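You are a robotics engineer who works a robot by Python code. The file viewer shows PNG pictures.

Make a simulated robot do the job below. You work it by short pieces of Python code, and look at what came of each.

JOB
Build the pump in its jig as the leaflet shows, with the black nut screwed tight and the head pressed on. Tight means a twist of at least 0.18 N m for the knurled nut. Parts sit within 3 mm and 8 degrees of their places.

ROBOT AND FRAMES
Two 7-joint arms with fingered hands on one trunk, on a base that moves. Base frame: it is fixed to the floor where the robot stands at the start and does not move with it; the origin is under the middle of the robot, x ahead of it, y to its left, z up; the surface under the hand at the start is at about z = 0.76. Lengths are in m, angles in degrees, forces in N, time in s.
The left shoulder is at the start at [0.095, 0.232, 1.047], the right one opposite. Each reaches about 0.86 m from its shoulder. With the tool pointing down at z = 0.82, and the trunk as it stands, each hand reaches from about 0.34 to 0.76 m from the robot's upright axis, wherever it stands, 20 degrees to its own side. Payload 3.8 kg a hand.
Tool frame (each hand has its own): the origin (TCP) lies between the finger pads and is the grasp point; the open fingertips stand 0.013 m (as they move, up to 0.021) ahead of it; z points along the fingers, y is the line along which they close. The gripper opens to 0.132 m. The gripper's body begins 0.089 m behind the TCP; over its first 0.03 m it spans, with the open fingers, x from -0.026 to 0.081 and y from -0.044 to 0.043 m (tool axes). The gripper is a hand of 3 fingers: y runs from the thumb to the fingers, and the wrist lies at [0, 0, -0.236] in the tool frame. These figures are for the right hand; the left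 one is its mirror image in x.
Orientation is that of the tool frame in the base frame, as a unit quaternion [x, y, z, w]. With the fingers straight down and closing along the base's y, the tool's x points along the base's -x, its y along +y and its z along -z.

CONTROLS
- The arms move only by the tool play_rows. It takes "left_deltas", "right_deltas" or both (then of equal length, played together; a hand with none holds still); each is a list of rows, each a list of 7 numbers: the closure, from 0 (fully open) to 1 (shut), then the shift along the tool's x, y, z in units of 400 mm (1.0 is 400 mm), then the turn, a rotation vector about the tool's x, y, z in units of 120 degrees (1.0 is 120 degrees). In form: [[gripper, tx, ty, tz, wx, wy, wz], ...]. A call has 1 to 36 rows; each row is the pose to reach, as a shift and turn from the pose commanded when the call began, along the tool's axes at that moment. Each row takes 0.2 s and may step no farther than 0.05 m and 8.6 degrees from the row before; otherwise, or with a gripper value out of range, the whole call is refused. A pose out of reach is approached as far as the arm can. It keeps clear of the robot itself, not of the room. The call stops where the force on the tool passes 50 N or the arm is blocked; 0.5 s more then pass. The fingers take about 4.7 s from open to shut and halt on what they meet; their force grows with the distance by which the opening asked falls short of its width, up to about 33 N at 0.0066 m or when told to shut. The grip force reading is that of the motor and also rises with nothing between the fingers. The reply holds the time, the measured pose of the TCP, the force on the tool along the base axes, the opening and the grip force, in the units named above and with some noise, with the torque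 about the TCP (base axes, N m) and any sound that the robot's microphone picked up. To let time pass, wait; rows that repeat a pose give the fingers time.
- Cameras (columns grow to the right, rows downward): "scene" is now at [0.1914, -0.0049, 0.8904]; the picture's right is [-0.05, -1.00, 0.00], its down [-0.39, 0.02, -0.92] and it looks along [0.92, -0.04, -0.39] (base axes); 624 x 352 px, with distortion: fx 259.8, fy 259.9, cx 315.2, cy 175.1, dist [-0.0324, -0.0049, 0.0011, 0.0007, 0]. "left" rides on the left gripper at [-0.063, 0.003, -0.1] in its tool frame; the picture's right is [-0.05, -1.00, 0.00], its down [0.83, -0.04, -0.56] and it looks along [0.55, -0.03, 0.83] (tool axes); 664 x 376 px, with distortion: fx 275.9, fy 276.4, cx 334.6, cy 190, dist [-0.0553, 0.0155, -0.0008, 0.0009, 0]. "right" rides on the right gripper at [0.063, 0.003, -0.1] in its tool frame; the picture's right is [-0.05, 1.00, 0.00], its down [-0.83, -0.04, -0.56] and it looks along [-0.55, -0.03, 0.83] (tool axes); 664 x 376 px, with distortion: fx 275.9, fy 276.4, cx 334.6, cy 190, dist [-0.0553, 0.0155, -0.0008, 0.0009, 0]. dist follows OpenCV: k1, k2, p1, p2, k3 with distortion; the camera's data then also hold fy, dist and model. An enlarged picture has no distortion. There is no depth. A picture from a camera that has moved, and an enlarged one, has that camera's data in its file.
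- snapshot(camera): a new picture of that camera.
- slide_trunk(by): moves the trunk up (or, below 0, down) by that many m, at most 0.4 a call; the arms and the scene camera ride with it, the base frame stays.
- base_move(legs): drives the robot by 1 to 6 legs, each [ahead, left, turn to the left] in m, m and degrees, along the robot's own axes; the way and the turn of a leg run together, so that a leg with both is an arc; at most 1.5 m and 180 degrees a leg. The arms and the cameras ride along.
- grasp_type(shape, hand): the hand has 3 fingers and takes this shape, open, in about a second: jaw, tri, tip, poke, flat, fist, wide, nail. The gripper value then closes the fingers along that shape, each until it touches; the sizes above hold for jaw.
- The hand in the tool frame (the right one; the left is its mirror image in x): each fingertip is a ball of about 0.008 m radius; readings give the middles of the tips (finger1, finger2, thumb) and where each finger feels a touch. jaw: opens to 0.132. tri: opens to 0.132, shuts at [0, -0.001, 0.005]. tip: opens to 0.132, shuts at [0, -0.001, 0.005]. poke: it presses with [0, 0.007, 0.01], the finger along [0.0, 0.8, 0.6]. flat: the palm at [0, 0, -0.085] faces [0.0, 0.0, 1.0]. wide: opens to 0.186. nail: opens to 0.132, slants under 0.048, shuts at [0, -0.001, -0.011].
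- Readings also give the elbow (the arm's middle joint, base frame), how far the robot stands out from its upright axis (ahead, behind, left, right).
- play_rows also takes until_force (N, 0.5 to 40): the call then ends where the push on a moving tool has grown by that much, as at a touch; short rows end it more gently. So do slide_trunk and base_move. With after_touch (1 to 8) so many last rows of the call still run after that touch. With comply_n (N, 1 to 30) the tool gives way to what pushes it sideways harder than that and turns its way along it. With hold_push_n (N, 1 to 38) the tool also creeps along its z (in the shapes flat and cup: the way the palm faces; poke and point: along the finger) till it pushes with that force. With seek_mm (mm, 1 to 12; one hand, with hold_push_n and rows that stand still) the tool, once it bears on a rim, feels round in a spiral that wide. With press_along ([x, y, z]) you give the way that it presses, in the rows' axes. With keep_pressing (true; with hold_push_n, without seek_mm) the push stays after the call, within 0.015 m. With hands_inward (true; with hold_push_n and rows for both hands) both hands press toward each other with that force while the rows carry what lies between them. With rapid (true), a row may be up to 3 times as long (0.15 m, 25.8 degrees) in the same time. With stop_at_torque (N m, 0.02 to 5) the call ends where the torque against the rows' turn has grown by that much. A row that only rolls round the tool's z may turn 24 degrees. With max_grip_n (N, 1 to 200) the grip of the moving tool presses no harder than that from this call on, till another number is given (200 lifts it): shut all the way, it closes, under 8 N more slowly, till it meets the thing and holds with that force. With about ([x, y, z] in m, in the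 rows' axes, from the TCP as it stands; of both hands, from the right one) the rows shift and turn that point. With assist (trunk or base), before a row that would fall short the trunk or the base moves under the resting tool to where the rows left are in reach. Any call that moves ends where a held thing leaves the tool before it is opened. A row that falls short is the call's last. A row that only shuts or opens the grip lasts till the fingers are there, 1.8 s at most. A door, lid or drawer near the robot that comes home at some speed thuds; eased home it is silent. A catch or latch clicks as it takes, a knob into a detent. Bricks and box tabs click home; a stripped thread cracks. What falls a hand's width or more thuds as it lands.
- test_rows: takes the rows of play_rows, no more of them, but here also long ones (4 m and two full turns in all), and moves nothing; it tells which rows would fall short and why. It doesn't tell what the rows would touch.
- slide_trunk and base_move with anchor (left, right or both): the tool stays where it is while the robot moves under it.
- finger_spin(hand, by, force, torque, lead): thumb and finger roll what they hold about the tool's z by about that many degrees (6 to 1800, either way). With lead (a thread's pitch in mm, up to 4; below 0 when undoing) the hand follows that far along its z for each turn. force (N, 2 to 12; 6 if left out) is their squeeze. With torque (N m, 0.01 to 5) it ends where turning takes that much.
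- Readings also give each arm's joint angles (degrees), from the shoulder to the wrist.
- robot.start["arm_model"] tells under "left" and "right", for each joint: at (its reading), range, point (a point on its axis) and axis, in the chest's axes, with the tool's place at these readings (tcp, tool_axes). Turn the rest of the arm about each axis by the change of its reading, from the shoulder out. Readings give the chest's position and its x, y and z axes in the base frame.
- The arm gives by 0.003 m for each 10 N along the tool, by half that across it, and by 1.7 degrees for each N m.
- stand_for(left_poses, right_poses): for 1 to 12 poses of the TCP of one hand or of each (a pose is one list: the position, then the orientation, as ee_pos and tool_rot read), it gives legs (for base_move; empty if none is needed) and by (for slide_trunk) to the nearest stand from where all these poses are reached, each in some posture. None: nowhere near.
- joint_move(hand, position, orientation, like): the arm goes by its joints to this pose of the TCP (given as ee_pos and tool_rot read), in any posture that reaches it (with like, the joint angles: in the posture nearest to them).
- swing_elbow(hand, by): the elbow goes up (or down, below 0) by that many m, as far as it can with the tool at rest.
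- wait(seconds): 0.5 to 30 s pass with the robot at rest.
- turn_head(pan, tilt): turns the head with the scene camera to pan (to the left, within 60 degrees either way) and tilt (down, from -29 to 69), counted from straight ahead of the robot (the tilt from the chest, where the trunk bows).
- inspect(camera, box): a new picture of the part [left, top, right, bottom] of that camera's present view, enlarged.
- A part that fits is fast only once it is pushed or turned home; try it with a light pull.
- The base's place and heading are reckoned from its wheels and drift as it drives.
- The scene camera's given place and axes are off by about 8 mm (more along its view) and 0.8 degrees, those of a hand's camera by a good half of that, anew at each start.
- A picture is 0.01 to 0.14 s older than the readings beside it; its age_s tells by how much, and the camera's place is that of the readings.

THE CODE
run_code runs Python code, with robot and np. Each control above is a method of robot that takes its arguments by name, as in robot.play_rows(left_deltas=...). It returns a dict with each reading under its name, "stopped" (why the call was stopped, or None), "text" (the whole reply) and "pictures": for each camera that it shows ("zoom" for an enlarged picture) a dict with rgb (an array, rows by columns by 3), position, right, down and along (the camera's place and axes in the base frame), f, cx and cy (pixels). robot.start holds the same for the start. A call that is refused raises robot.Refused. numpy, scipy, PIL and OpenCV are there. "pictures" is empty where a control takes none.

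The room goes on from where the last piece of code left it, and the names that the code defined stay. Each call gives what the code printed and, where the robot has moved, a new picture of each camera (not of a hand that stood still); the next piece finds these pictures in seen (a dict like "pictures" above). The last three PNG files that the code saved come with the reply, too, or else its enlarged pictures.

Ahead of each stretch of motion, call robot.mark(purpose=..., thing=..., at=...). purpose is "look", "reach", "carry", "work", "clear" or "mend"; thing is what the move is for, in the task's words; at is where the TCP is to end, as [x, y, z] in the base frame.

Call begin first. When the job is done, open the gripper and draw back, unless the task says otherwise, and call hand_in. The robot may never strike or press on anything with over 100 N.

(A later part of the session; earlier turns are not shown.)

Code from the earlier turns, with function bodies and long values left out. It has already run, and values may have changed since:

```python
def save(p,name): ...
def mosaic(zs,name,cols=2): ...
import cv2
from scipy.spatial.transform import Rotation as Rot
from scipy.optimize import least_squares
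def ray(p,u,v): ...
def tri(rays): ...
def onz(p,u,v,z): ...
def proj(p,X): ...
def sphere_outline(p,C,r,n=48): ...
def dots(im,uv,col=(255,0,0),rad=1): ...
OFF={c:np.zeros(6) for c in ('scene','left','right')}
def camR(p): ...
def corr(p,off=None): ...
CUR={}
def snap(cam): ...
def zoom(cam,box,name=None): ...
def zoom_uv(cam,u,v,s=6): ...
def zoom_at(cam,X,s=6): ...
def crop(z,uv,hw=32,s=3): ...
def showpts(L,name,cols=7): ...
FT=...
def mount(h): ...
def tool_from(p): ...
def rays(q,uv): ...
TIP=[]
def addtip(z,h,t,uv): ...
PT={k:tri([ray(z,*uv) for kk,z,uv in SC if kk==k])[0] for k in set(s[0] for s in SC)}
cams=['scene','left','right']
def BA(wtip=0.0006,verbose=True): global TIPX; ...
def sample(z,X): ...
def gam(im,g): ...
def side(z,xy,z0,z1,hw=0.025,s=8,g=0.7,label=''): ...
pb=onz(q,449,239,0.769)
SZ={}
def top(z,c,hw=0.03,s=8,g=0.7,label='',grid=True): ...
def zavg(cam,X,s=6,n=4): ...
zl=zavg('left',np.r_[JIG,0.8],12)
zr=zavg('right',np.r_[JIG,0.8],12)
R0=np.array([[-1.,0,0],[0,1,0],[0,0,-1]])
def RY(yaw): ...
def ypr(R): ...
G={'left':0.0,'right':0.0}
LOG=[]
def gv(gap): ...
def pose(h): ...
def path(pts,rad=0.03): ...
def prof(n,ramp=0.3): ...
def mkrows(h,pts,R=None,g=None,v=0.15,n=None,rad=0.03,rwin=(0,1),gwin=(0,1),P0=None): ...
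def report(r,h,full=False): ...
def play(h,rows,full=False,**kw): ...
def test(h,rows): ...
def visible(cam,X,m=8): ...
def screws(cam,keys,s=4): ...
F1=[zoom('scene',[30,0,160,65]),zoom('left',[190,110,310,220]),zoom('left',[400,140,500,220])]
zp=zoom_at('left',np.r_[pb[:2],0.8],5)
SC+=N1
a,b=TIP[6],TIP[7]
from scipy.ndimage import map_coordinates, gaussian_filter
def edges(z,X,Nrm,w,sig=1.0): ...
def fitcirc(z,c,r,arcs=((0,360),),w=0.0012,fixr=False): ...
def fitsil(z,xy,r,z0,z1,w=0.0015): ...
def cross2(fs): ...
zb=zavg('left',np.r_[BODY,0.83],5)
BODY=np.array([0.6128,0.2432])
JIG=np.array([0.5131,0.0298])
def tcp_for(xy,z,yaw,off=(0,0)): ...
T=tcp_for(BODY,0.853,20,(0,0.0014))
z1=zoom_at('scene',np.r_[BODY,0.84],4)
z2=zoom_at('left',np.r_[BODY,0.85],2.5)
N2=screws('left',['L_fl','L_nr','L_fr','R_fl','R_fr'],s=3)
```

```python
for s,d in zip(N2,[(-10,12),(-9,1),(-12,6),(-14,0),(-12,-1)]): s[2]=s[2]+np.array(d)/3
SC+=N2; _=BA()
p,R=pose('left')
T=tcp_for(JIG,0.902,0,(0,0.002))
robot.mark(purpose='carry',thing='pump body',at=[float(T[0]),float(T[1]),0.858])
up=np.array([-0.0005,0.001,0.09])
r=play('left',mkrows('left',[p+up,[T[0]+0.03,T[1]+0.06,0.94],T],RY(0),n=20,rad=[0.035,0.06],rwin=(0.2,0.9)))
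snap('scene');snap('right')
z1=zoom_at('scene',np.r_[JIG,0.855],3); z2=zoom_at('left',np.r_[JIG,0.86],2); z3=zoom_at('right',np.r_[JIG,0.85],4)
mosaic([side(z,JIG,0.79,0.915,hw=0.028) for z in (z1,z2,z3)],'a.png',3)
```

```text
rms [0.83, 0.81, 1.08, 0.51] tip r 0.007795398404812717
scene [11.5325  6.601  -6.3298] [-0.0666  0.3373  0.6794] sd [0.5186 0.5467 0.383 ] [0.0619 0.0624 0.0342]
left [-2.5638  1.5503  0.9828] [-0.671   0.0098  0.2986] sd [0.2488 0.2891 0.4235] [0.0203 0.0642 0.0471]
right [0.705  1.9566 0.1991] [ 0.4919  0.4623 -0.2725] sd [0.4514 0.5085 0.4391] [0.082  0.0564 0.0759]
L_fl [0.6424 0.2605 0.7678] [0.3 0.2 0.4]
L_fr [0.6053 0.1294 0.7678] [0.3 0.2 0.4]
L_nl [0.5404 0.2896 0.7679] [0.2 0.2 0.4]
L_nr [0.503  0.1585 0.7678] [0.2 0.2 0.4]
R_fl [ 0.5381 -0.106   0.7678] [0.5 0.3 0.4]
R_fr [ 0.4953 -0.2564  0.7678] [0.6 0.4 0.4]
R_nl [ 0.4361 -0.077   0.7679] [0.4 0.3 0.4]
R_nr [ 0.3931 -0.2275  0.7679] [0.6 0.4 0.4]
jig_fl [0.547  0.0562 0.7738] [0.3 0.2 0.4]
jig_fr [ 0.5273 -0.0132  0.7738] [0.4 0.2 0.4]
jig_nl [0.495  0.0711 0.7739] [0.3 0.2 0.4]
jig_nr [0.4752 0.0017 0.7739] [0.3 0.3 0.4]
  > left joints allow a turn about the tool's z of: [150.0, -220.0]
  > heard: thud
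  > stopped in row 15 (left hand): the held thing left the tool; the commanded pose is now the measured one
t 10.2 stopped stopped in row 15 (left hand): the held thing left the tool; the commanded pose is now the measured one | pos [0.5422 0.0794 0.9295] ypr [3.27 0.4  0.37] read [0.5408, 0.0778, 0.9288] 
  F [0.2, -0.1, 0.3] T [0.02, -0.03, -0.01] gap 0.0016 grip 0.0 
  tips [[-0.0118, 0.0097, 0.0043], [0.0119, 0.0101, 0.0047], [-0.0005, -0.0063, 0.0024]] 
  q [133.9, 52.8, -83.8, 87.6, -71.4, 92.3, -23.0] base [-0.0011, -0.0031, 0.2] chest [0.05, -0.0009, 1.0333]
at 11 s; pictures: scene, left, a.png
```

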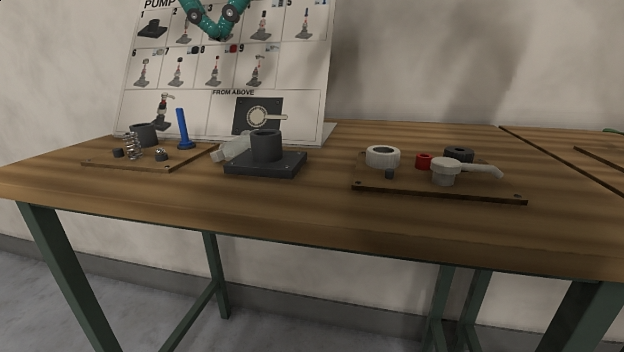

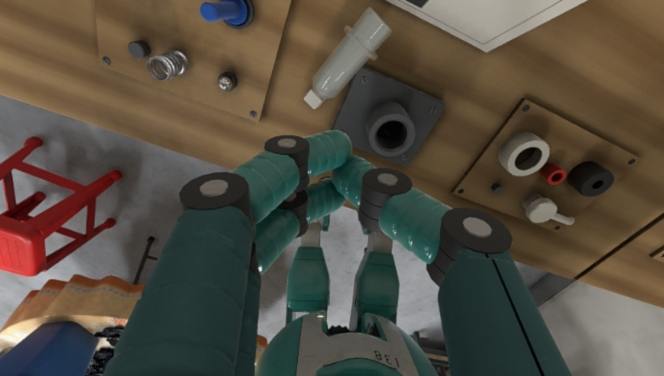

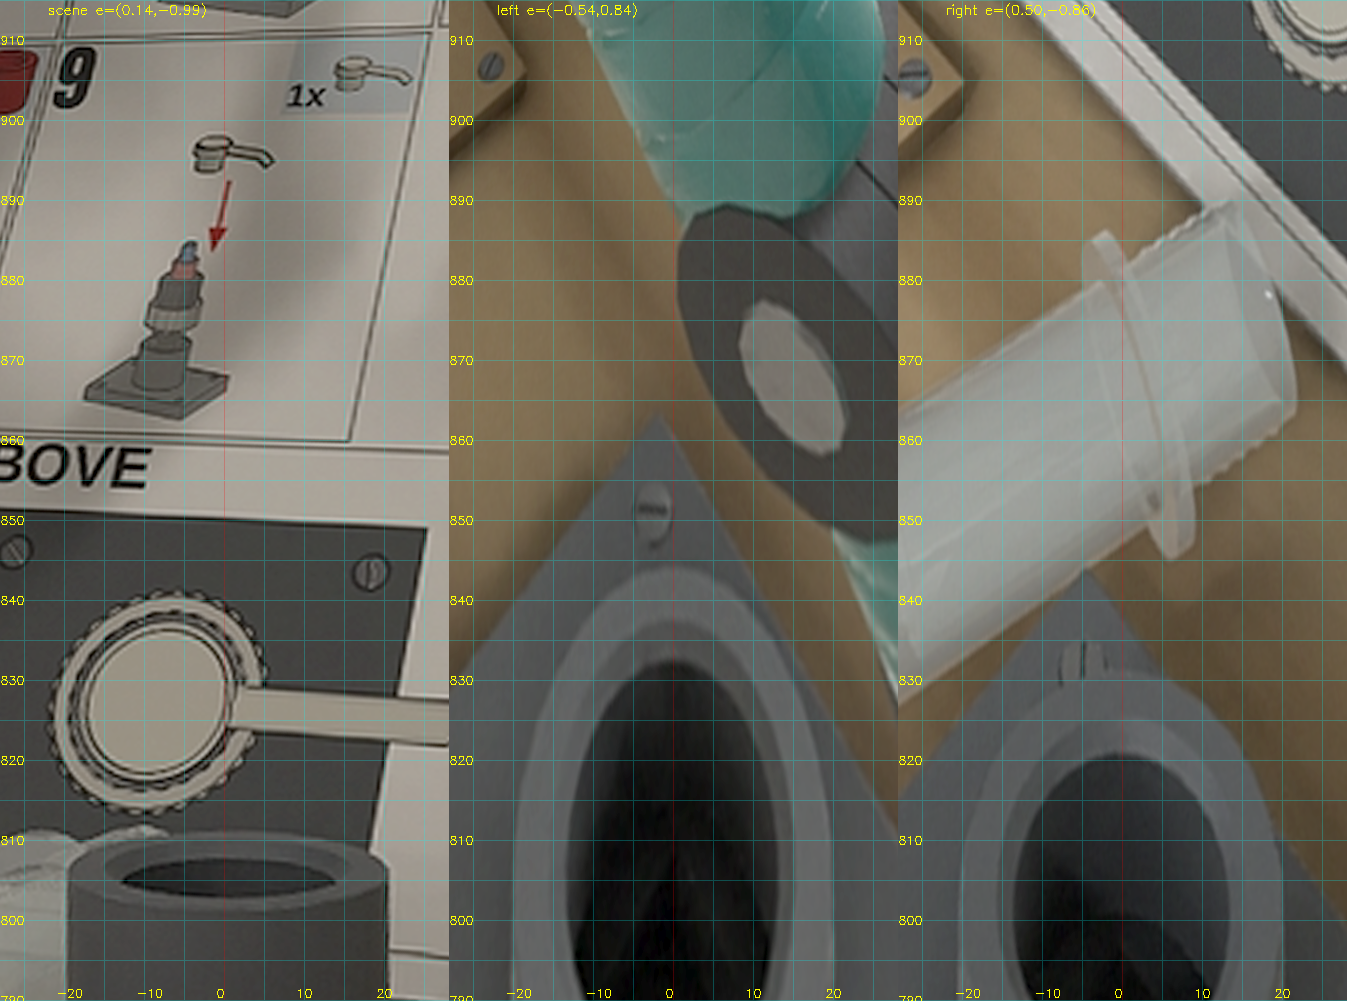

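```python
print(r['text'])
for c in cams: snap(c)
Bc=np.array([0.55,0.085,0.778])
D1=[zoom_at('scene',Bc,5),zoom_at('left',Bc,3),zoom_at('right',Bc,6),zoom('scene',[160,0,280,60])]
mosaic(D1,'a.png')
mosaic([top(D1[1],Bc,hw=0.06,s=6),top(D1[2],Bc,hw=0.06,s=6)],'b.png')
N3=screws('left',['L_nl','L_nr','jig_fl','jig_fr','jig_nr','R_nl','R_fl','R_fr'],s=4)
N3s=screws('scene',['L_nl','jig_nr','R_nr'],s=6)+screws('right',['jig_nr','R_nr'],s=6)
showpts(N3+N3s,'c.png')
```

```text
t: 10.2
left_ee_pos: [0.5408, 0.0778, 0.9288]
left_tool_rot: [-0.029, 1.0, 0.005, -0.003]
left_contact_force: [0.2, -0.1, 0.3]
left_ft_torque: [0.02, -0.03, -0.01]
left_finger_gap: 0.0016
left_grasp_force: 0.0
left_shape: jaw
left_fingertips: [[-0.0118, 0.0097, 0.0043], [0.0119, 0.0101, 0.0047], [-0.0005, -0.0063, 0.0024]]
left_joint angles: [133.9, 52.8, -83.8, 87.6, -71.4, 92.3, -23.0]
left_elbow: [0.3873, 0.3284, 1.147]
right_ee_pos: [0.358, -0.0995, 1.0714]
right_tool_rot: [0.001, 1.0, -0.001, 0.0]
right_contact_force: [-0.5, -0.2, -0.8]
right_ft_torque: [0.04, 0.01, 0.0]
right_finger_gap: 0.132
right_grasp_force: 0.0
right_shape: jaw
right_fingertips: [[0.012, 0.0736, 0.0047], [-0.0118, 0.0737, 0.0043], [0.0001, -0.0752, 0.0048]]
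right_joint angles: [133.8, 58.3, -47.9, 112.3, 125.3, -115.2, 7.1]
right_elbow: [0.3656, -0.3666, 1.1652]
left joints allow a turn about the tool's z of: [150.0, -220.0]
trunk travel left (down, up): [-0.334, 0.148]
robot x, y, heading: [-0.0011, -0.0031, 0.2]
stands out: [0.63, 0.281, 0.399, 0.435]
chest position: [0.05, -0.0009, 1.0333]
chest axes: [[0.8631, 0.0002, -0.505], [0.0, 1.0, 0.0003], [0.505, -0.0003, 0.8631]]
head pan, tilt: [-2.8, 23.2]
heard: thud
stopped in row 15 (left hand): the held thing left the tool; the commanded pose is now the measured one
at 11 s; pictures: a.png, b.png, c.png
```

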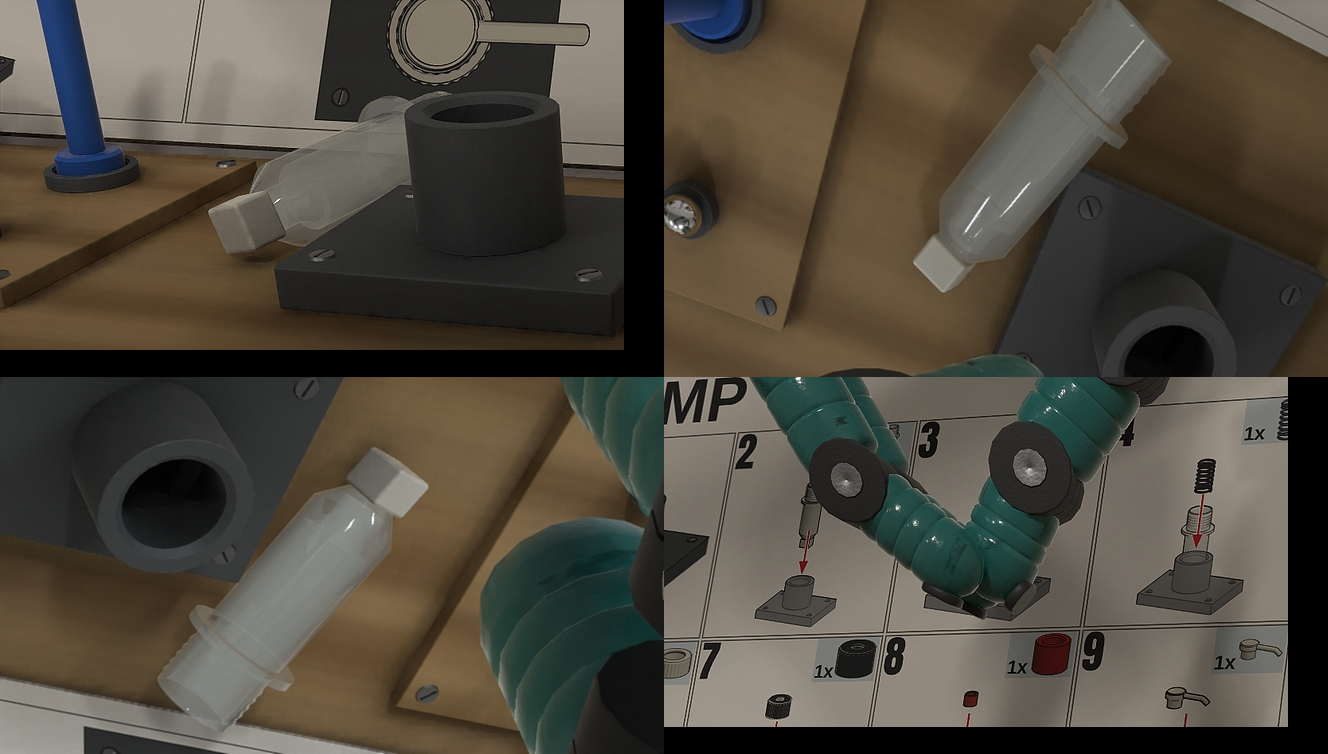

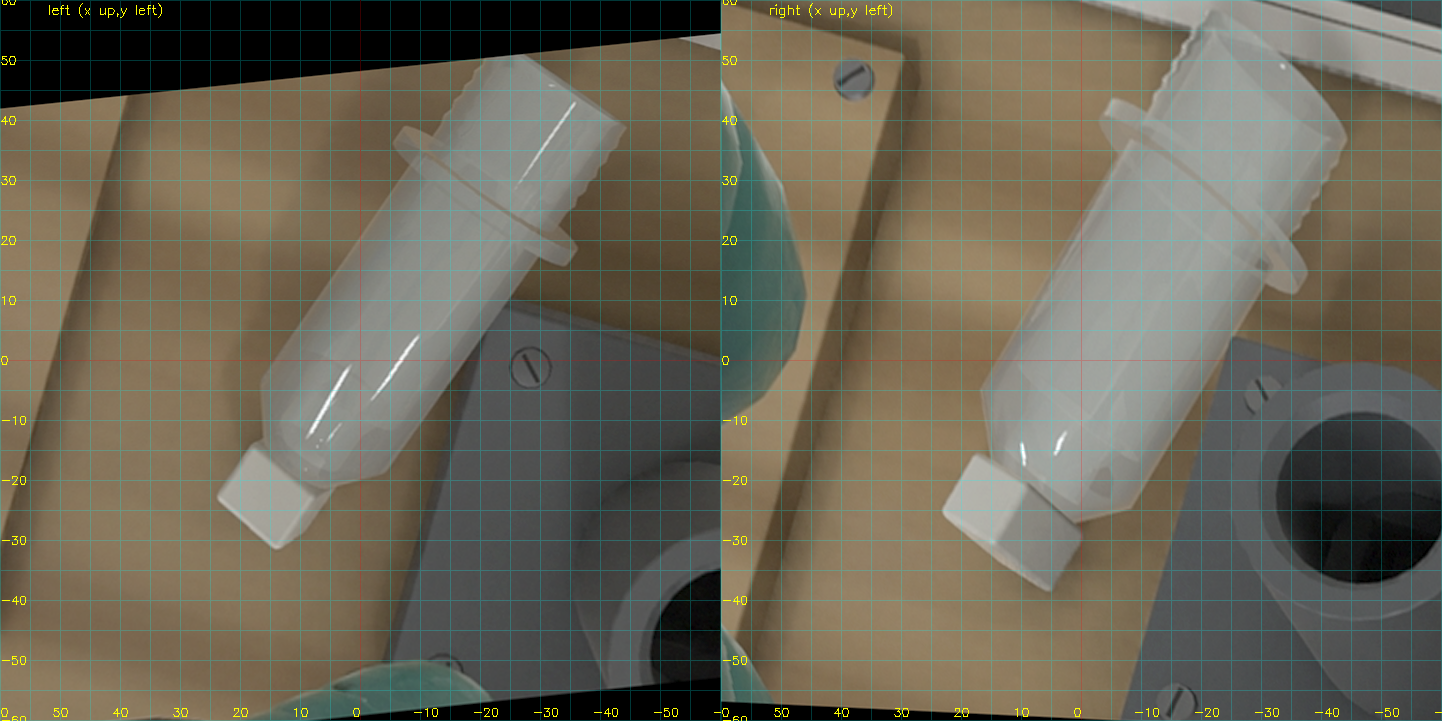

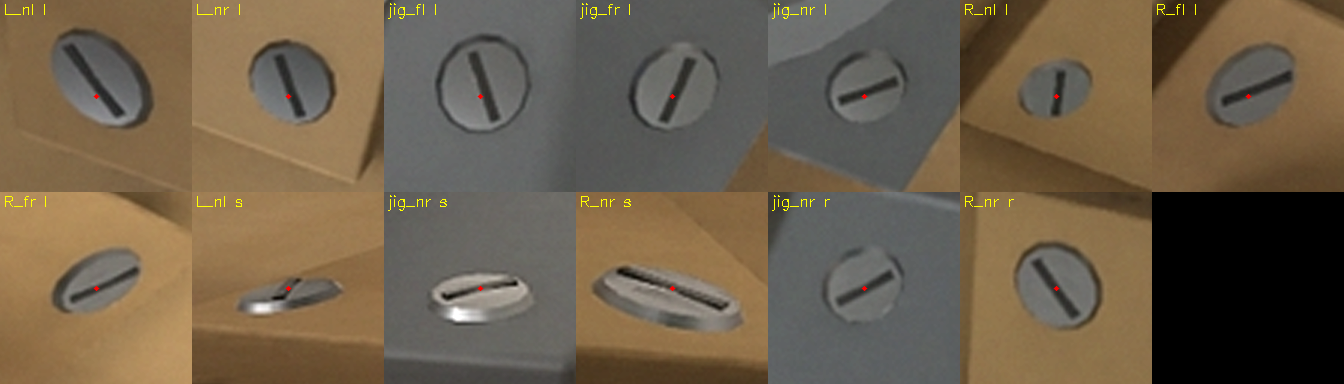

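```python
for s,d in zip(N3,[(-1,-15),(1,-10),(4,-9),(6,-6),(3,-5),(3,-3),(8,-7),(9,-3)]): s[2]=s[2]+np.array(d)/3
SC+=N3
# per-view pose errors of the hands
VO={}
def vkey(p): return (p['cam'],)+tuple(np.round(np.array(p['position']),4))+tuple(np.round(np.array(p['along']),3))
def findview(p):
    k=vkey(p); best=None;bd=1e9
    for kk in VO:
        if kk[0]==k[0]:
            d=np.linalg.norm(np.array(kk[1:4])-np.array(k[1:4]))+0.2*np.linalg.norm(np.array(kk[4:])-np.array(k[4:]))
            if d<bd: best,bd=kk,d
    return best,bd
def corr(p,off=None,vo=None):
    o=(OFF if off is None else off)[p['cam']]
    if '_R' not in p: p['_R']=camR(p)
    R=p['_R']; R2=R@Rot.from_rotvec(o[3:6]).as_matrix(); pos=np.array(p['position'])+R@o[:3]
    if p['cam']!='scene':
        if vo is not None and '_v' in p: k=p['_v']
        else:
            k,d=findview(p)
            if d>0.05: k=None
        if k is not None:
            e=(VO if vo is None else vo)[k]
            if '_t' not in p: p['_t']=tool_from(p)[0]
            E=Rot.from_rotvec(e[3:]).as_matrix(); pos=p['_t']+e[:3]+E@(pos-p['_t']); R2=E@R2
    q={k:p[k] for k in ('f','cx','cy','fy','dist','rgb') if k in p}
    q.update(position=pos,right=R2[:,0],down=R2[:,1],along=R2[:,2]); return q
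def regview(p):
    if p['cam']=='scene': return None
    k,d=findview(p)
    if k is None or d>0.0006: k=vkey(p); VO[k]=np.zeros(6)
    p['_v']=k; p['_t']=tool_from(p)[0]; return k
ref=[FT[0]]*3+[FT[2]]*3+[F1[1]]*6
TIP=[(z,c,uv,rf) for (z,c,uv),rf in zip(TIP,ref)]
def addtip(z,h,t,uv):
    p,R=tool_from(CUR[h]); TIP.append((z,p+R@np.array(t),np.array(uv,float),CUR[h]))
def BA(wtip=0.0005,verbose=True):
    for s in SC: regview(s[1])
    for t in TIP: regview(t[0]); regview(t[3])
    names=sorted(PT); vs=list(VO); n0=19+3*len(names)
    def unpack(x):
        return {c:x[6*i:6*i+6] for i,c in enumerate(cams)},{k:x[19+3*i:22+3*i] for i,k in enumerate(names)},x[18],{k:x[n0+6*i:n0+6*i+6] for i,k in enumerate(vs)}
    def res(x,parts=False):
        off,pt,rt,vo=unpack(x); A=[];B=[];C=[];D=[];E=[]
        for k,z,uv in SC:
            q=corr(z,off,vo); L=np.linalg.norm(pt[k]-q['position']); A+=list((proj(q,pt[k])[0]-uv)/q['f']*L/0.0001)
        for z,c,uv,rf in TIP:
            e=vo[rf['_v']]; c=c+e[:3]+np.cross(e[3:],c-rf['_t'])
            o,d=rays(corr(z,off,vo),uv); B+=list((np.linalg.norm(np.cross(c-o,d),axis=1)-rt)/wtip/np.sqrt(len(uv)/2))
        for c in cams:
            s=1 if c=='scene' else 0.55
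            C+=list(off[c][:3]/(s*np.array([0.006,0.006,0.009])))+list(off[c][3:]/(s*np.radians(0.6)))
        for g in (['jig_nl','jig_nr','jig_fl','jig_fr'],['R_nl','R_nr','R_fl','R_fr','L_nl','L_nr','L_fr','L_fl']):
            zz=np.array([pt[k][2] for k in g if k in pt]); D+=list((zz-zz.mean())/0.0001)
        for k in vs: E+=list(vo[k][:3]/0.0007)+list(vo[k][3:]/np.radians(0.15))
        if parts: return [np.array(a) for a in (A,B,C,D,E)]
        return np.array(A+B+C+D+E+[(rt-0.008)/0.001])
    x0=np.r_[np.concatenate([OFF[c] for c in cams]),0.008,np.concatenate([PT[k] for k in names]),np.concatenate([VO[k] for k in vs])]
    s=least_squares(res,x0,x_scale=0.001,max_nfev=8)
    off,pt,rt,vo=unpack(s.x); OFF.update(off); PT.update(pt); VO.update(vo)
    if verbose:
        print('rms',[round(float(np.sqrt(np.mean(a**2))),2) for a in res(s.x,True)],'tip r',rt)
        for c in cams: print(c,off[c][:3]*1000,np.degrees(off[c][3:]))
        for k in vs: print(k[0],np.array(k[1:4]),(vo[k][:3]*1000).round(2),np.degrees(vo[k][3:]).round(2))
        print('jig',np.mean([pt[k] for k in names if k[:3]=='jig'],0),'L',np.mean([pt[k] for k in names if k[0]=='L'],0),'R',np.mean([pt[k] for k in names if k[0]=='R'],0))
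BA()
for h,rr,p,R in LOG: print(np.array(rr[h+'_ee_pos'])-p, Rot.from_matrix(Rot.from_quat(rr[h+'_tool_rot']).as_matrix()@R.T).as_rotvec(degrees=True))
save(CUR['right'],'a.png')
z=zoom('left',[540,230,664,376],'b.png')
```

```text
rms [0.42, 0.57, 0.9, 0.2, 0.39] tip r 0.007560414646271965
scene [10.7965  5.7791 -4.8614] [0.0183 0.3002 0.6286]
left [-3.687   1.3129  0.0812] [-0.5142  0.1208  0.2778]
right [1.7044 1.7963 0.6845] [ 0.1788  0.438  -0.3975]
right [ 0.2951 -0.0963  1.1714] [-0.15 -0.12  0.2 ] [0.06 0.05 0.02]
left [0.5488 0.2097 1.1925] [-0.27  0.31 -0.35] [-0.01  0.01  0.01]
left [0.6328 0.2426 1.026 ] [-0.11  0.09 -0.27] [-0.02 -0.   -0.03]
left [0.6717 0.2693 0.9522] [ 0.94 -0.3   0.4 ] [0.01 0.06 0.02]
left [0.6055 0.0853 1.0291] [-0.35  0.17  0.08] [0.05 0.03 0.09]
jig [0.5129 0.0298 0.7745] L [0.5743 0.2104 0.7685] R [ 0.4678 -0.166   0.7685]
[ 0.0003 -0.0008 -0.0012] [-0.0116 -0.1243  0.0598]
[ 0.001  -0.001  -0.0021] [ 0.0734  0.028  -0.1639]
[ 0.001  -0.001  -0.0021] [ 0.0999  0.0282 -0.1559]
[-0.0014 -0.0016 -0.0007] [ 0.1937 -0.0429  0.0512]
at 11 s; pictures: a.png, b.png
```

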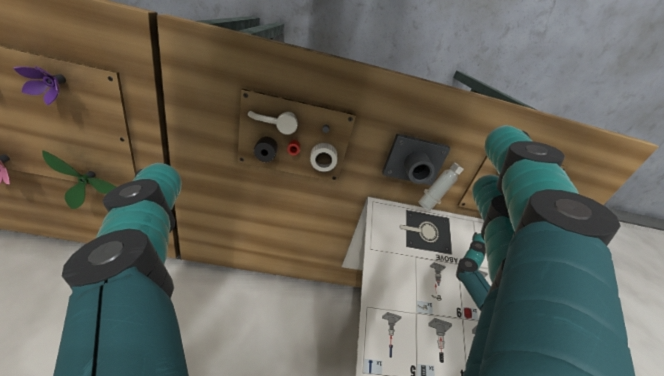

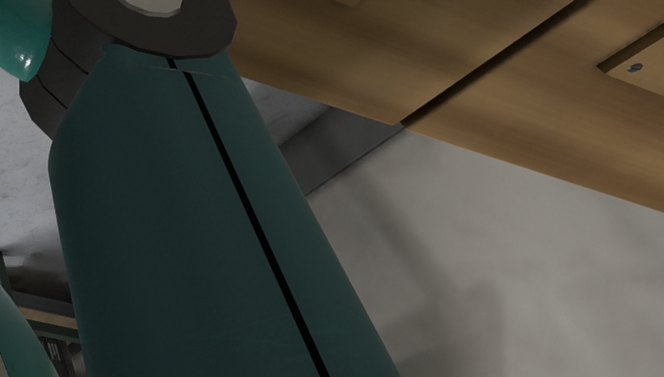

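```python
JIG=np.array([0.5129,0.0298])
def unit(v): v=np.array(v,float); return v/np.linalg.norm(v)
def fitcyl(views,A,a,r,w=0.002,fixr=False,show=None):
    """views: (picture, s0, s1[, sides]); A point on axis, a direction"""
    A=np.array(A,float); a=unit(a)
    for ww in (w,w/2,w/3):
        obs=[]; pix=[]
        for vw in views:
            z,s0,s1=vw[:3]; q=corr(z); c=q['position']-A; c=c-(c@a)*a; L=np.linalg.norm(c); c/=L; e=np.cross(a,c); px=[]
            for sg in (vw[3] if len(vw)>3 else (-1,1)):
                nn=c*r/L+sg*e*np.sqrt(1-(r/L)**2); X=A+r*nn+np.outer(np.linspace(s0,s1,25),a)
                px.append(edges(z,X,np.tile(nn,(25,1)),ww))
            px=np.concatenate(px); pix.append(px)
            if len(px): obs.append(rays(q,px))
        b=unit(np.cross(a,[0.3,0.5,0.2])); c=np.cross(a,b)
        def f(x):
            AA=A+x[0]*b+x[1]*c; aa=unit(a+x[2]*b+x[3]*c); out=[]
            for o,d in obs:
                n=np.cross(d,aa); n/=np.linalg.norm(n,axis=1)[:,None]; out+=list(abs(n@(AA-o))-(r if fixr else r+x[4]))
            return np.r_[np.array(out)*1000,x[[0,1,4]]*1,x[2:4]*0.05]
        s=least_squares(f,np.zeros(5),loss='cauchy',f_scale=0.1,x_scale=[.001,.001,.03,.03,.001]); x=s.x
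        A=A+x[0]*b+x[1]*c; a=unit(a+x[2]*b+x[3]*c); r=r+x[4]
    if show:
        out=[]
        for vw,px in zip(views,pix): im=gam(vw[0]['rgb'],0.8); dots(im,px); out.append({'rgb':im})
        mosaic(out,show)
    print('cyl',A,a,'r',round(r,5),'med res',np.median(abs(s.fun)).round(3))
    return A,a,r
A,a,_=fitcyl([(D1[1],-0.018,0.018),(D1[2],-0.018,0.018)],[0.5585,0.077,0.777],[np.cos(np.radians(-35.5)),np.sin(np.radians(-35.5)),0.1],0.013,w=0.003,show='a.png')
print('yaw',np.degrees(np.arctan2(a[1],a[0])),'pitch',np.degrees(np.arcsin(a[2])))
def T3(*o): X,e=tri([ray(corr(z),u,v) for z,u,v in o]); print(X,[float(x) for x in e]); return X
c1=T3((D1[0],208,208),(D1[1],913-664,263),(D1[2],429,485-377))
c2=T3((D1[0],238,205),(D1[1],945-664,293),(D1[2],396,466-377))
c3=T3((D1[0],254,251),(D1[2],375,446-377))
for c in (c1,c2,c3): v=c-A; print('s',v@a,'rad',np.linalg.norm(v-(v@a)*a))
print('plate corners'); k1=T3((D1[1],1083-664,170),(D1[2],236,582-377))
q=corr(D1[0]); k2=onz(q,275,267,0.7737); print(k2)
o,d=ray(q,281,307); t=np.linalg.norm(k2[:2]-o[:2])/np.linalg.norm(d[:2]); print('table',o+t*d)
print('flange'); 
for uv in ((1035-664,49),(1124-664,141),(1170-664,61)):
    X=onz(corr(D1[1]),*uv,0.779); print((X-A)@a)
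print('leaf edge',onz(corr(CUR['left']),487,51,0.762),onz(corr(CUR['left']),390,2,0.762))
```

```text
cyl [0.5596 0.0784 0.7763] [ 0.8244 -0.5594  0.0864] r 0.01309 med res 0.029
yaw -34.15757010035521 pitch 4.9537207449091785
[0.527  0.1099 0.7774] [0.2, 0.2, 0.3]
[0.5193 0.0988 0.7801] [0.6, 0.5, 0.8]
[0.519  0.0968 0.7675] [0.3, 0.3]
s -0.044379913514235855 rad 0.009175409765737738
s -0.04425436013003478 rad 0.009469549823146824
s -0.044461671036076074 rad 0.009071265538072817
plate corners
[0.5588 0.0615 0.7743] [0.7, 0.7]
[0.489  0.0819 0.7737]
table [0.4889 0.082  0.7627]
flange
0.023636690300975236
0.023184478157498512
0.04525676136740457
leaf edge [ 0.5838 -0.0489  0.762 ] [0.6094 0.045  0.762 ]
at 11 s; pictures: a.png
```

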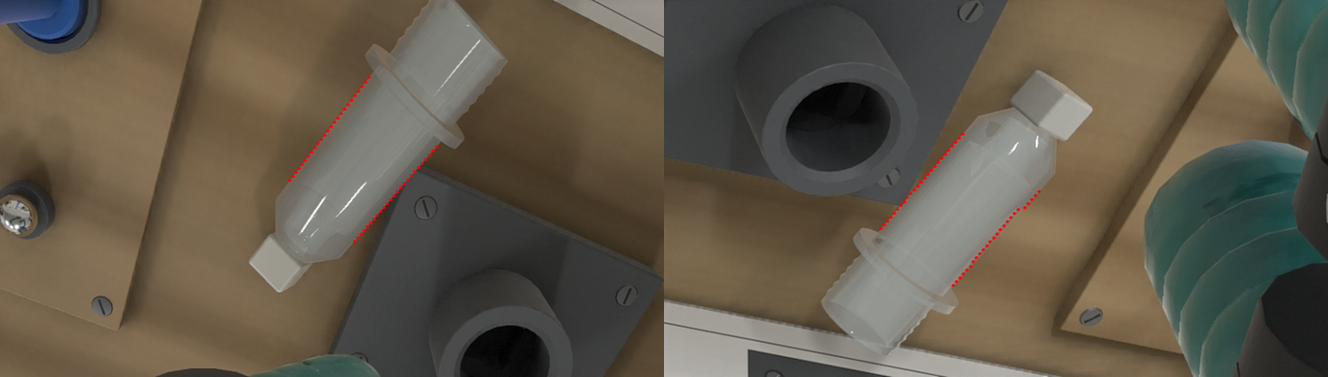

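```python
def intool(z,u,v,P_,xpl):
    p,R=P_; o,d=ray(corr(z),u,v); o=R.T@(o-p); d=R.T@d; return ((o+d*(xpl-o[0])/d[0])*1000).round(1)
P1=LOG[0][2:]; P2=LOG[2][2:]; P3=LOG[3][2:]
print('gap65 thumb',intool(F1[0],492,141,P1,0.010),intool(F1[0],502,10,P1,0.011),'finger',intool(F1[0],110,146,P1,0.021))
print('gap20 thumb',intool(z1,375,111,P2,0.010),intool(z1,413,37,P2,0.011),'finger',intool(z1,186,131,P2,0.021),intool(z1,121,39,P2,0.022),'rim',intool(z1,164,126,P2,0.021),intool(z1,92,33,P2,0.022),intool(z1,400,115,P2,0.01))
print('gap2 thumb',intool(D1[3],1029-664,468-377,P3,0.010),'finger',intool(D1[3],845-664,479-377,P3,0.021),'nail',intool(D1[3],1008-664,611-377,P3,0.0),intool(D1[3],1034-664,584-377,P3,0.0))
def Rlevel(psi,down=0):
    return Rot.from_euler('z',psi,degrees=True).as_matrix()@Rot.from_euler('y',-(90-down),degrees=True).as_matrix()@R0
print(Rlevel(0))
p0,Rs=pose('left')
def row(p,R,g=0.8,P0=None):
    a_,b_=(p0,Rs) if P0 is None else P0
    return [g]+[float(x) for x in b_.T@(np.array(p)-a_)/0.4]+[float(x) for x in Rot.from_matrix(b_.T@R).as_rotvec(degrees=True)/120]
for psi in (-5,-20,-35,-50,-65,-80):
    rows=[row([0.57,0.09,0.78],RY(-30)),row([0.56,0.08,0.88],RY(-30)),row(np.r_[JIG,0.88],Rlevel(psi)),row(np.r_[JIG,0.83],Rlevel(psi))]
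    print(psi,robot.test_rows(left_deltas=rows)['text'])
print('table edge',onz(corr(CUR['left']),440,245,0.762),onz(corr(CUR['left']),0,76,0.762))
```

```text
gap65 thumb [ 10.  -46.5 -17.1] [ 11. -59. -49.] finger [ 21.   52.5 -14.1]
gap20 thumb [  10.  -240.7  -26.8] [  11.  -267.1  -68.1] finger [  21.  -127.4  -18.7] [  22.  -102.3  -64.2] rim [  21.  -116.4  -21.6] [ 22.  -89.1 -66.8] [  10.  -256.9  -24.1]
gap2 thumb [ 10.  -15.4 -15. ] finger [ 21.   22.  -10.4] nail [ 0.  -5.  13.1] [  0.  -11.8   7.3]
[[-0.  0.  1.]
 [ 0.  1.  0.]
 [-1.  0. -0.]]
-5 every row is in reach
left fingertips at the last pose, as now bent (base frame): [[0.518, 0.035, 0.841], [0.518, 0.035, 0.817], [0.516, 0.026, 0.829]]
-20 left hand would fall short: row 3, 4 (row 3: joint 5 at its end (1 is at the shoulder); short by 0.02 m and 27.0 degrees; another posture of the arm reaches the last pose; with assist the robot looks for a place from which the rows are in reach)
left fingertips at the last pose, as now bent (base frame): [[0.519, 0.033, 0.841], [0.519, 0.033, 0.817], [0.514, 0.026, 0.829]]
-35 every row is in reach
left fingertips at the last pose, as now bent (base frame): [[0.52, 0.032, 0.841], [0.52, 0.032, 0.817], [0.513, 0.025, 0.829]]
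-50 every row is in reach
left fingertips at the last pose, as now bent (base frame): [[0.52, 0.03, 0.841], [0.52, 0.03, 0.817], [0.512, 0.026, 0.829]]
-65 every row is in reach
left fingertips at the last pose, as now bent (base frame): [[0.52, 0.028, 0.841], [0.52, 0.028, 0.817], [0.511, 0.026, 0.829]]
-80 every row is in reach
left fingertips at the last pose, as now bent (base frame): [[0.519, 0.026, 0.841], [0.519, 0.026, 0.817], [0.51, 0.027, 0.829]]
table edge [ 0.3439 -0.0844  0.762 ] [0.5163 0.4039 0.762 ]
at 11 s; pictures: scene
```

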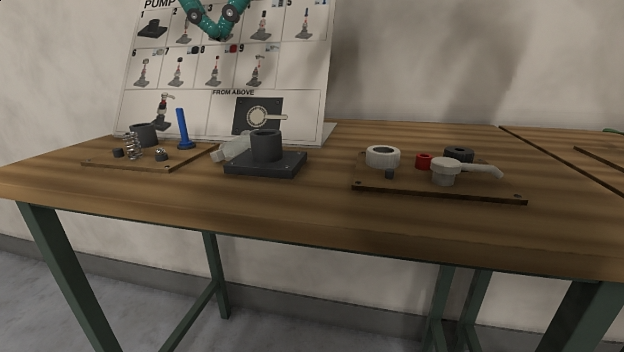

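```python
CMD={'left':pose('left'),'right':pose('right')}
def cpose(h):
    c=CUR[h]; p,R=tool_from(c); k,d=findview(c)
    if k is not None and d<0.05: p=p+VO[k][:3]; R=Rot.from_rotvec(VO[k][3:]).as_matrix()@R
    return p,R
def play(h,rows,full=False,**kw):
    r=robot.play_rows(**{h+'_deltas':rows},**kw); G[h]=rows[-1][0]; report(r,h,full)
    p,R=CMD[h]; l=np.array(rows[-1])
    if r['stopped'] or 'hold_push_n' in kw or 'comply_n' in kw or 'measured one' in r['text']: CMD[h]=tool_from(CUR[h])
    else: CMD[h]=(p+R@l[1:4]*0.4,R@Rot.from_rotvec(l[4:]*120,degrees=True).as_matrix())
    print('  meas-cmd',((tool_from(CUR[h])[0]-CMD[h][0])*1000).round(1))
    snap('scene'); snap('right' if h=='left' else 'left')
    return r
def go(h,pts,R=None,g=None,kw={},**k): return play(h,mkrows(h,pts,R,g,P0=CMD[h],**k),**kw)
def mark(purpose,thing,at): robot.mark(purpose=purpose,thing=thing,at=[round(float(x),4) for x in at])
def Ralong(a):
    x=-unit(a); y=unit(np.cross([0,0,1],a)); return np.c_[x,y,np.cross(x,y)]
bl=unit(np.cross([0,0,1],a))
a2=Rot.from_euler('z',2,degrees=True).apply(a)
T=A+0.0005*a+0.003*bl+[0,0,0.0175]
print(T,Ralong(a2))
mark('mend','pump body',A+0.018*bl+[0,0,0.004])
r=go('left',[T+[0,0,0.05],T],Ralong(a2),gv(0.040),n=13,rwin=(0,0.75),gwin=(0,0.55))
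E1=[zoom_at('scene',Bc+[0,0,0.02],3),zoom_at('left',A,2),zoom_at('right',Bc,5)]
mosaic(E1,'a.png')
```

```text
[0.5617 0.0806 0.7939] [[-0.8434  0.5322  0.0731]
 [ 0.5303  0.8466 -0.046 ]
 [-0.0864 -0.     -0.9963]]
  > left joints allow a turn about the tool's z of: [110.0, -230.0]
t 14.4 stopped None | pos [0.5598 0.0825 0.7932] ypr [-32.33  -4.16  -2.67] read [0.5607, 0.0809, 0.7927] 
  F [-0.3, 0.0, 0.5] T [-0.03, 0.0, -0.04] gap 0.0394 grip 0.1 
  tips [[-0.0125, 0.0275, 0.0049], [0.0118, 0.028, 0.0051], [0.0004, -0.0285, 0.0043]] 
  q [119.9, 52.8, -86.6, 93.3, -86.0, 75.9, -55.6] base [-0.0011, -0.0031, 0.2] chest [0.0499, -0.0003, 1.0332]
  meas-cmd [-1.8  1.9 -0.7]
at 14 s; pictures: scene, left, a.png
```

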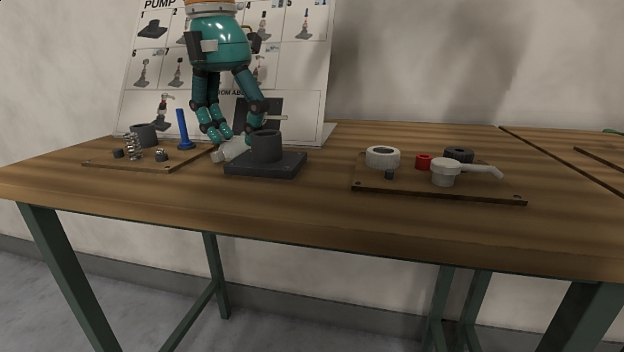

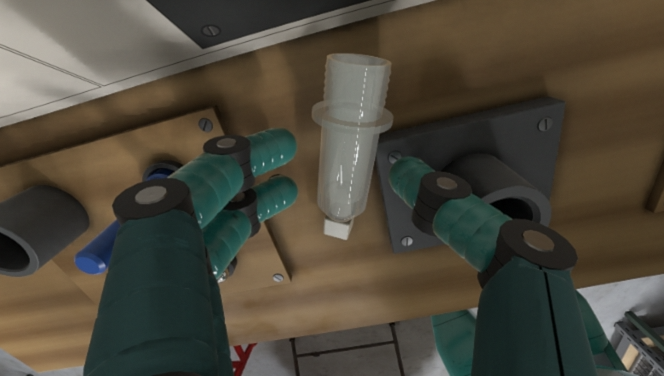

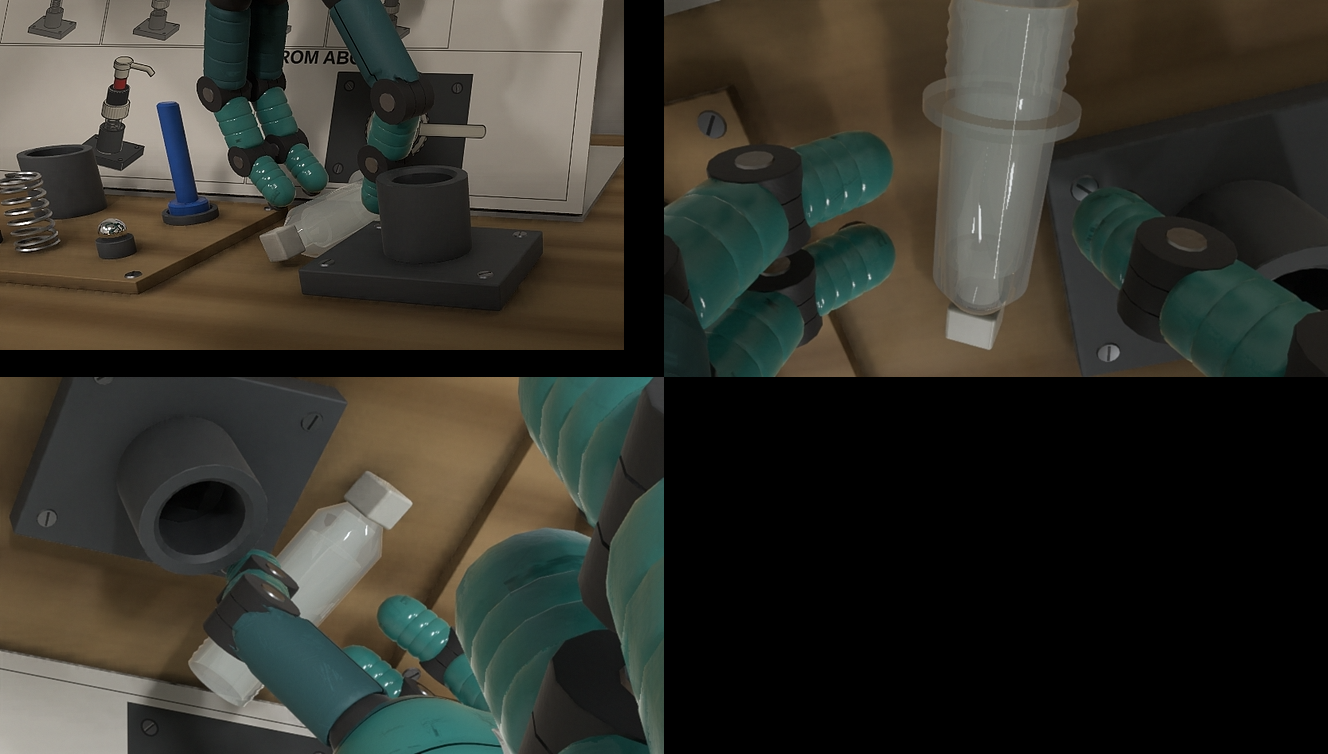

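```python
def slot_tpl(ang,s=10):
    n=28; y,x=np.mgrid[-n:n+1,-n:n+1]/s; c,sn=np.cos(ang),np.sin(ang); u=x*c+y*sn; v=-x*sn+y*c
    t=1-np.clip((2.55-abs(u))*5+0.5,0,1)*np.clip((0.45-abs(v))*5+0.5,0,1); m=((x*x+y*y)<2.85**2)&(abs(v)<1.5)
    return t.astype(np.float32),m.astype(np.float32)
SANG={}
def findslot(z,k,hw=0.006):
    n=int(hw*10000); aa=np.arange(-n,n+1)/10000
    X=PT[k]+aa[None,:,None]*np.array([1.,0,0])+aa[:,None,None]*np.array([0,1.,0]); im=sample(z,X).astype(np.float32).mean(2); best=(-1,)
    for ang in ([SANG[k]] if k in SANG else np.radians(np.arange(0,180,3))):
        t,m=slot_tpl(ang); c=np.nan_to_num(cv2.matchTemplate(im,t,cv2.TM_CCOEFF_NORMED,mask=m),nan=0,posinf=0,neginf=0); i,j=np.unravel_index(c.argmax(),c.shape)
        if c[i,j]>best[0]: best=(float(c[i,j]),ang,X[i+28,j+28])
    return best
for k in PT:
    b=max([findslot(z,k,0.004) for kk,z,uv in SC if kk==k and z['cam']!='scene'],key=lambda b:b[0]); SANG[k]=b[1]; print(k,round(b[0],2),((b[2]-PT[k])*1000).round(1),end='; ')
print()
def locate(h,add=False,show=None,keys=None,s=4):
    L=[]
    for k in (keys or sorted(PT)):
        if not visible(h,PT[k]): continue
        u,v=proj(corr(CUR[h]),PT[k])[0]; c=CUR[h]['rgb'][int(v)-2:int(v)+3,int(u)-2:int(u)+3].reshape(-1,3).mean(0)
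        if c[1]>1.35*c[0]: continue
        z=zoom_at(h,PT[k],s); b=findslot(z,k)
        if b[0]>0.72: L.append([k,z,proj(corr(z),b[2])[0]])
    if not L: print('no screws'); return
    for l in L: kv=regview(l[1])
    def f(x):
        out=[]
        for k,z,uv in L:
            q=corr(z,None,{kv:x}); out+=list((proj(q,PT[k])[0]-uv)/q['f']*np.linalg.norm(PT[k]-q['position'])/0.00012)
        return np.r_[out,x[:3]/0.0008,x[3:]/np.radians(0.15)]
    so=least_squares(f,np.zeros(6),x_scale=0.001,loss='soft_l1'); VO[kv]=so.x
    print('locate',h,[l[0] for l in L],'d',(so.x[:3]*1000).round(2),np.degrees(so.x[3:]).round(2),'max res',abs(so.fun[:-6]).max().round(1))
    if add: SC.extend(L)
    if show: showpts(L,show)
    return L
L4=locate('left',add=True,show='a.png')
p,R=cpose('left'); print(p,'s',(p-A)@a,'b',(p-A)@bl)
for t in r['left_fingertips']: X=p+R@np.array(t); print(X,'s',round((X-A)@a,4),'b',round((X-A)@bl,4))
_=fitcyl([(E1[1],-0.018,0.018),(D1[2],-0.018,0.018)],A,a,0.013)
```

```text
R_fl 0.95 [ 0.1 -0.1  0. ]; L_nl 0.95 [0. 0. 0.]; L_fr 0.96 [-0.1  0.1  0. ]; jig_fr 0.96 [-0.1  0.   0. ]; R_nr 0.97 [ 0.  -0.1  0. ]; jig_fl 0.96 [0.  0.1 0. ]; R_nl 0.94 [0.  0.1 0. ]; jig_nr 0.95 [0. 0. 0.]; jig_nl 0.96 [0. 0. 0.]; L_nr 0.93 [0. 0. 0.]; R_fr 0.93 [0. 0. 0.]; L_fl 0.94 [0. 0. 0.]; 
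locate left ['L_fr', 'L_nr', 'jig_fr', 'jig_nl'] d [ 0.89 -1.87  0.29] [-0.01  0.03  0.06] max res 0.6
[0.5607 0.0806 0.7934] s 0.001191380422755048 b 0.002487292220490928
[0.5863 0.097  0.7896] s 0.0127 b 0.0304
[0.566  0.1103 0.7873] s -0.0116 b 0.0301
[0.5455 0.0565 0.7892] s 0.0018 b -0.026
cyl [0.5596 0.0784 0.7763] [ 0.8227 -0.5612  0.09  ] r 0.01309 med res 0.027
at 14 s; pictures: a.png
```

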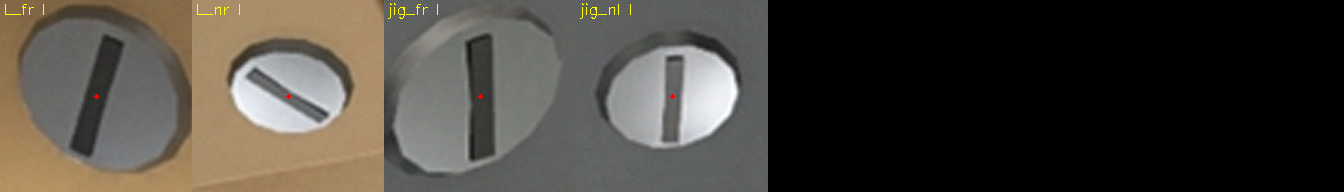

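```python
def corrv(h): return CMD[h][0]-cpose(h)[0]
dc=corrv('left')*0.5; ah=unit([a[0],a[1],0])
def W(s,b,z): return np.r_[(A+s*ah+b*bl)[:2],z]+dc
a2=Rot.from_euler('z',5,degrees=True).apply(a)
r=go('left',[W(0.0003,0.004,0.7895),W(-0.0003,0.0195,0.7895),W(-0.0005,0.0185,0.780)],Ralong(a2),gv(0.030),n=11,rad=0.004,rwin=(0,0.7),gwin=(0,0.6),kw=dict(until_force=4))
locate('left',add=True)
A1=A+0.017*bl
E1=[zoom_at('scene',A1+[0,0,0.005],5),zoom_at('left',A1,2),zoom_at('right',A1,6)]
mosaic(E1,'a.png')
```

```text
> left joints allow a turn about the tool's z of: [110.0, -230.0]
t 16.9 stopped None | pos [0.5689 0.0958 0.7804] ypr [-29.13  -4.24  -2.23] read [0.57, 0.095, 0.7796] 
  F [1.4, 0.2, 0.4] T [-0.01, 0.0, 0.0] gap 0.0296 grip 0.0 
  tips [[-0.0121, 0.0234, 0.0048], [0.012, 0.0227, 0.0048], [0.0002, -0.0239, 0.0044]] 
  q [118.3, 53.4, -87.2, 91.8, -87.0, 75.0, -54.8] base [-0.0011, -0.0031, 0.2] chest [0.0499, -0.0003, 1.0332]
  meas-cmd [-1.1  1.8  0.2]
locate left ['L_fr', 'L_nr', 'jig_fr', 'jig_nl'] d [ 0.99 -0.03 -0.79] [ 0.02 -0.02  0.07] max res 1.6
at 17 s; pictures: scene, left, a.png
```

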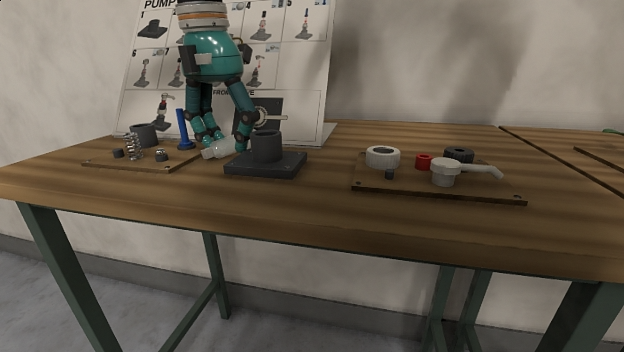

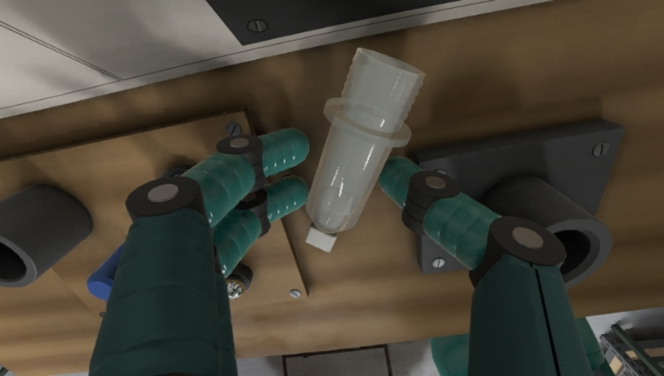

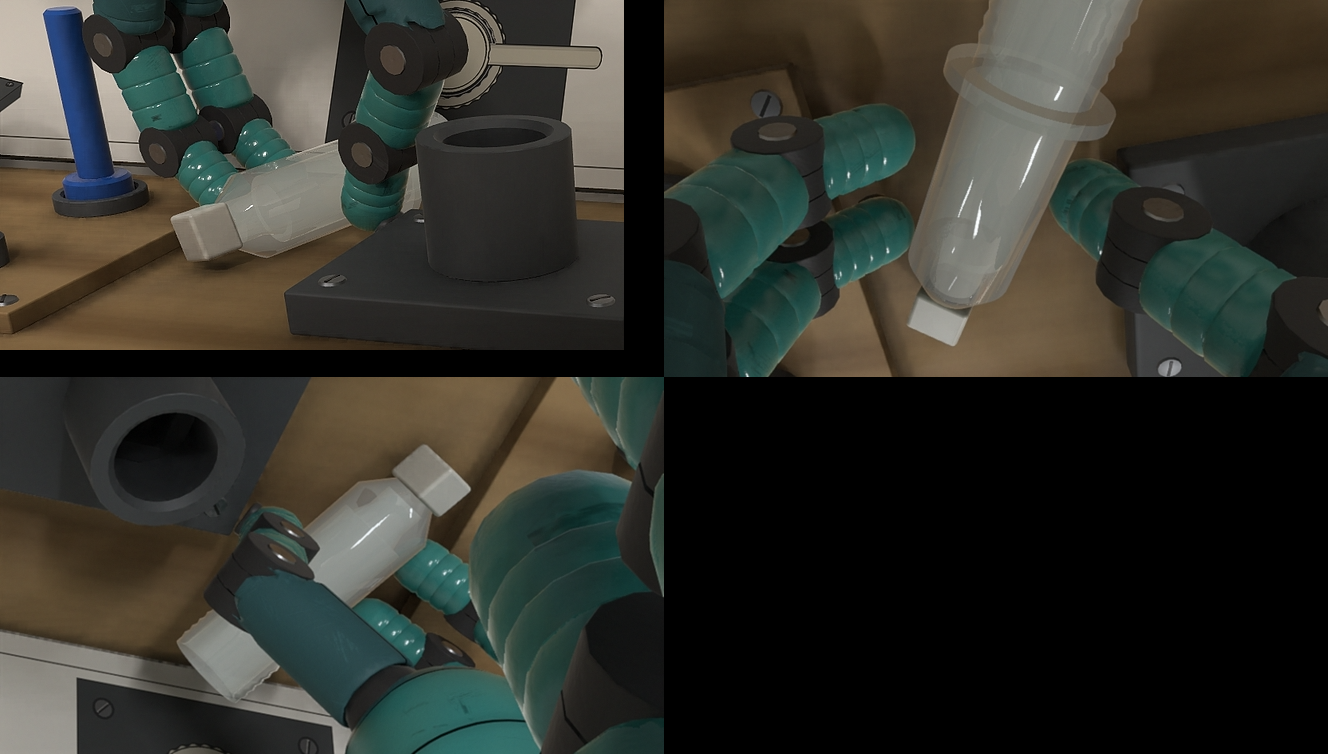

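```python
c1=T3((E1[0],170,217),(E1[1],907-664,325),(E1[2],471,488-377))
c2=T3((E1[0],194,217),(E1[1],957-664,346),(E1[2],439,459-377))
c3=T3((E1[0],207,262),(E1[2],424,444-377))
foot=(c1+c3)/2
tp=tri([ray(corr(CUR['left']),391,63),ray(corr(E1[2]),208,668-377)])[0]; print(tp,np.linalg.norm(tp-foot))
a1=unit(tp-foot); A1=foot+0.0444*a1
A1,a1,_=fitcyl([(E1[1],-0.018,0.018),(E1[2],-0.02,-0.005),(E1[0],-0.02,-0.005)],A1,a1,0.013,show='a.png')
print('yaw',np.degrees(np.arctan2(a1[1],a1[0])),'pitch',np.degrees(np.arcsin(a1[2])))
b1=unit(np.cross([0,0,1],a1)); h1=np.cross(a1,b1)
for c in (c1,c2,c3): v=c-A1; print(v@a1,np.degrees(np.arctan2(v@h1,v@b1)))
p,R=cpose('left'); print(p,'in tool',R.T@(A1-p),R.T@a1)
```

```text
[0.5442 0.1287 0.777 ] [0.3, 0.2, 0.3]
[0.5338 0.118  0.7792] [1.0, 1.4, 2.0]
[0.5347 0.1171 0.7666] [0.2, 0.2]
[0.6031 0.0612 0.7803] 0.08904846558385258
cyl [0.5711 0.0921 0.7763] [ 0.721  -0.687   0.0902] r 0.01307 med res 0.047
yaw -43.61426662764354 pitch 5.177741525956887
-0.044484404600623965 30.609077532434
-0.04442924411389422 135.1408707016674
-0.04430664650036641 -140.46373571343526
[0.5699 0.0957 0.7796] in tool [-0.0025 -0.0026  0.0035] [-0.9678 -0.2515 -0.01  ]
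at 17 s; pictures: a.png
```

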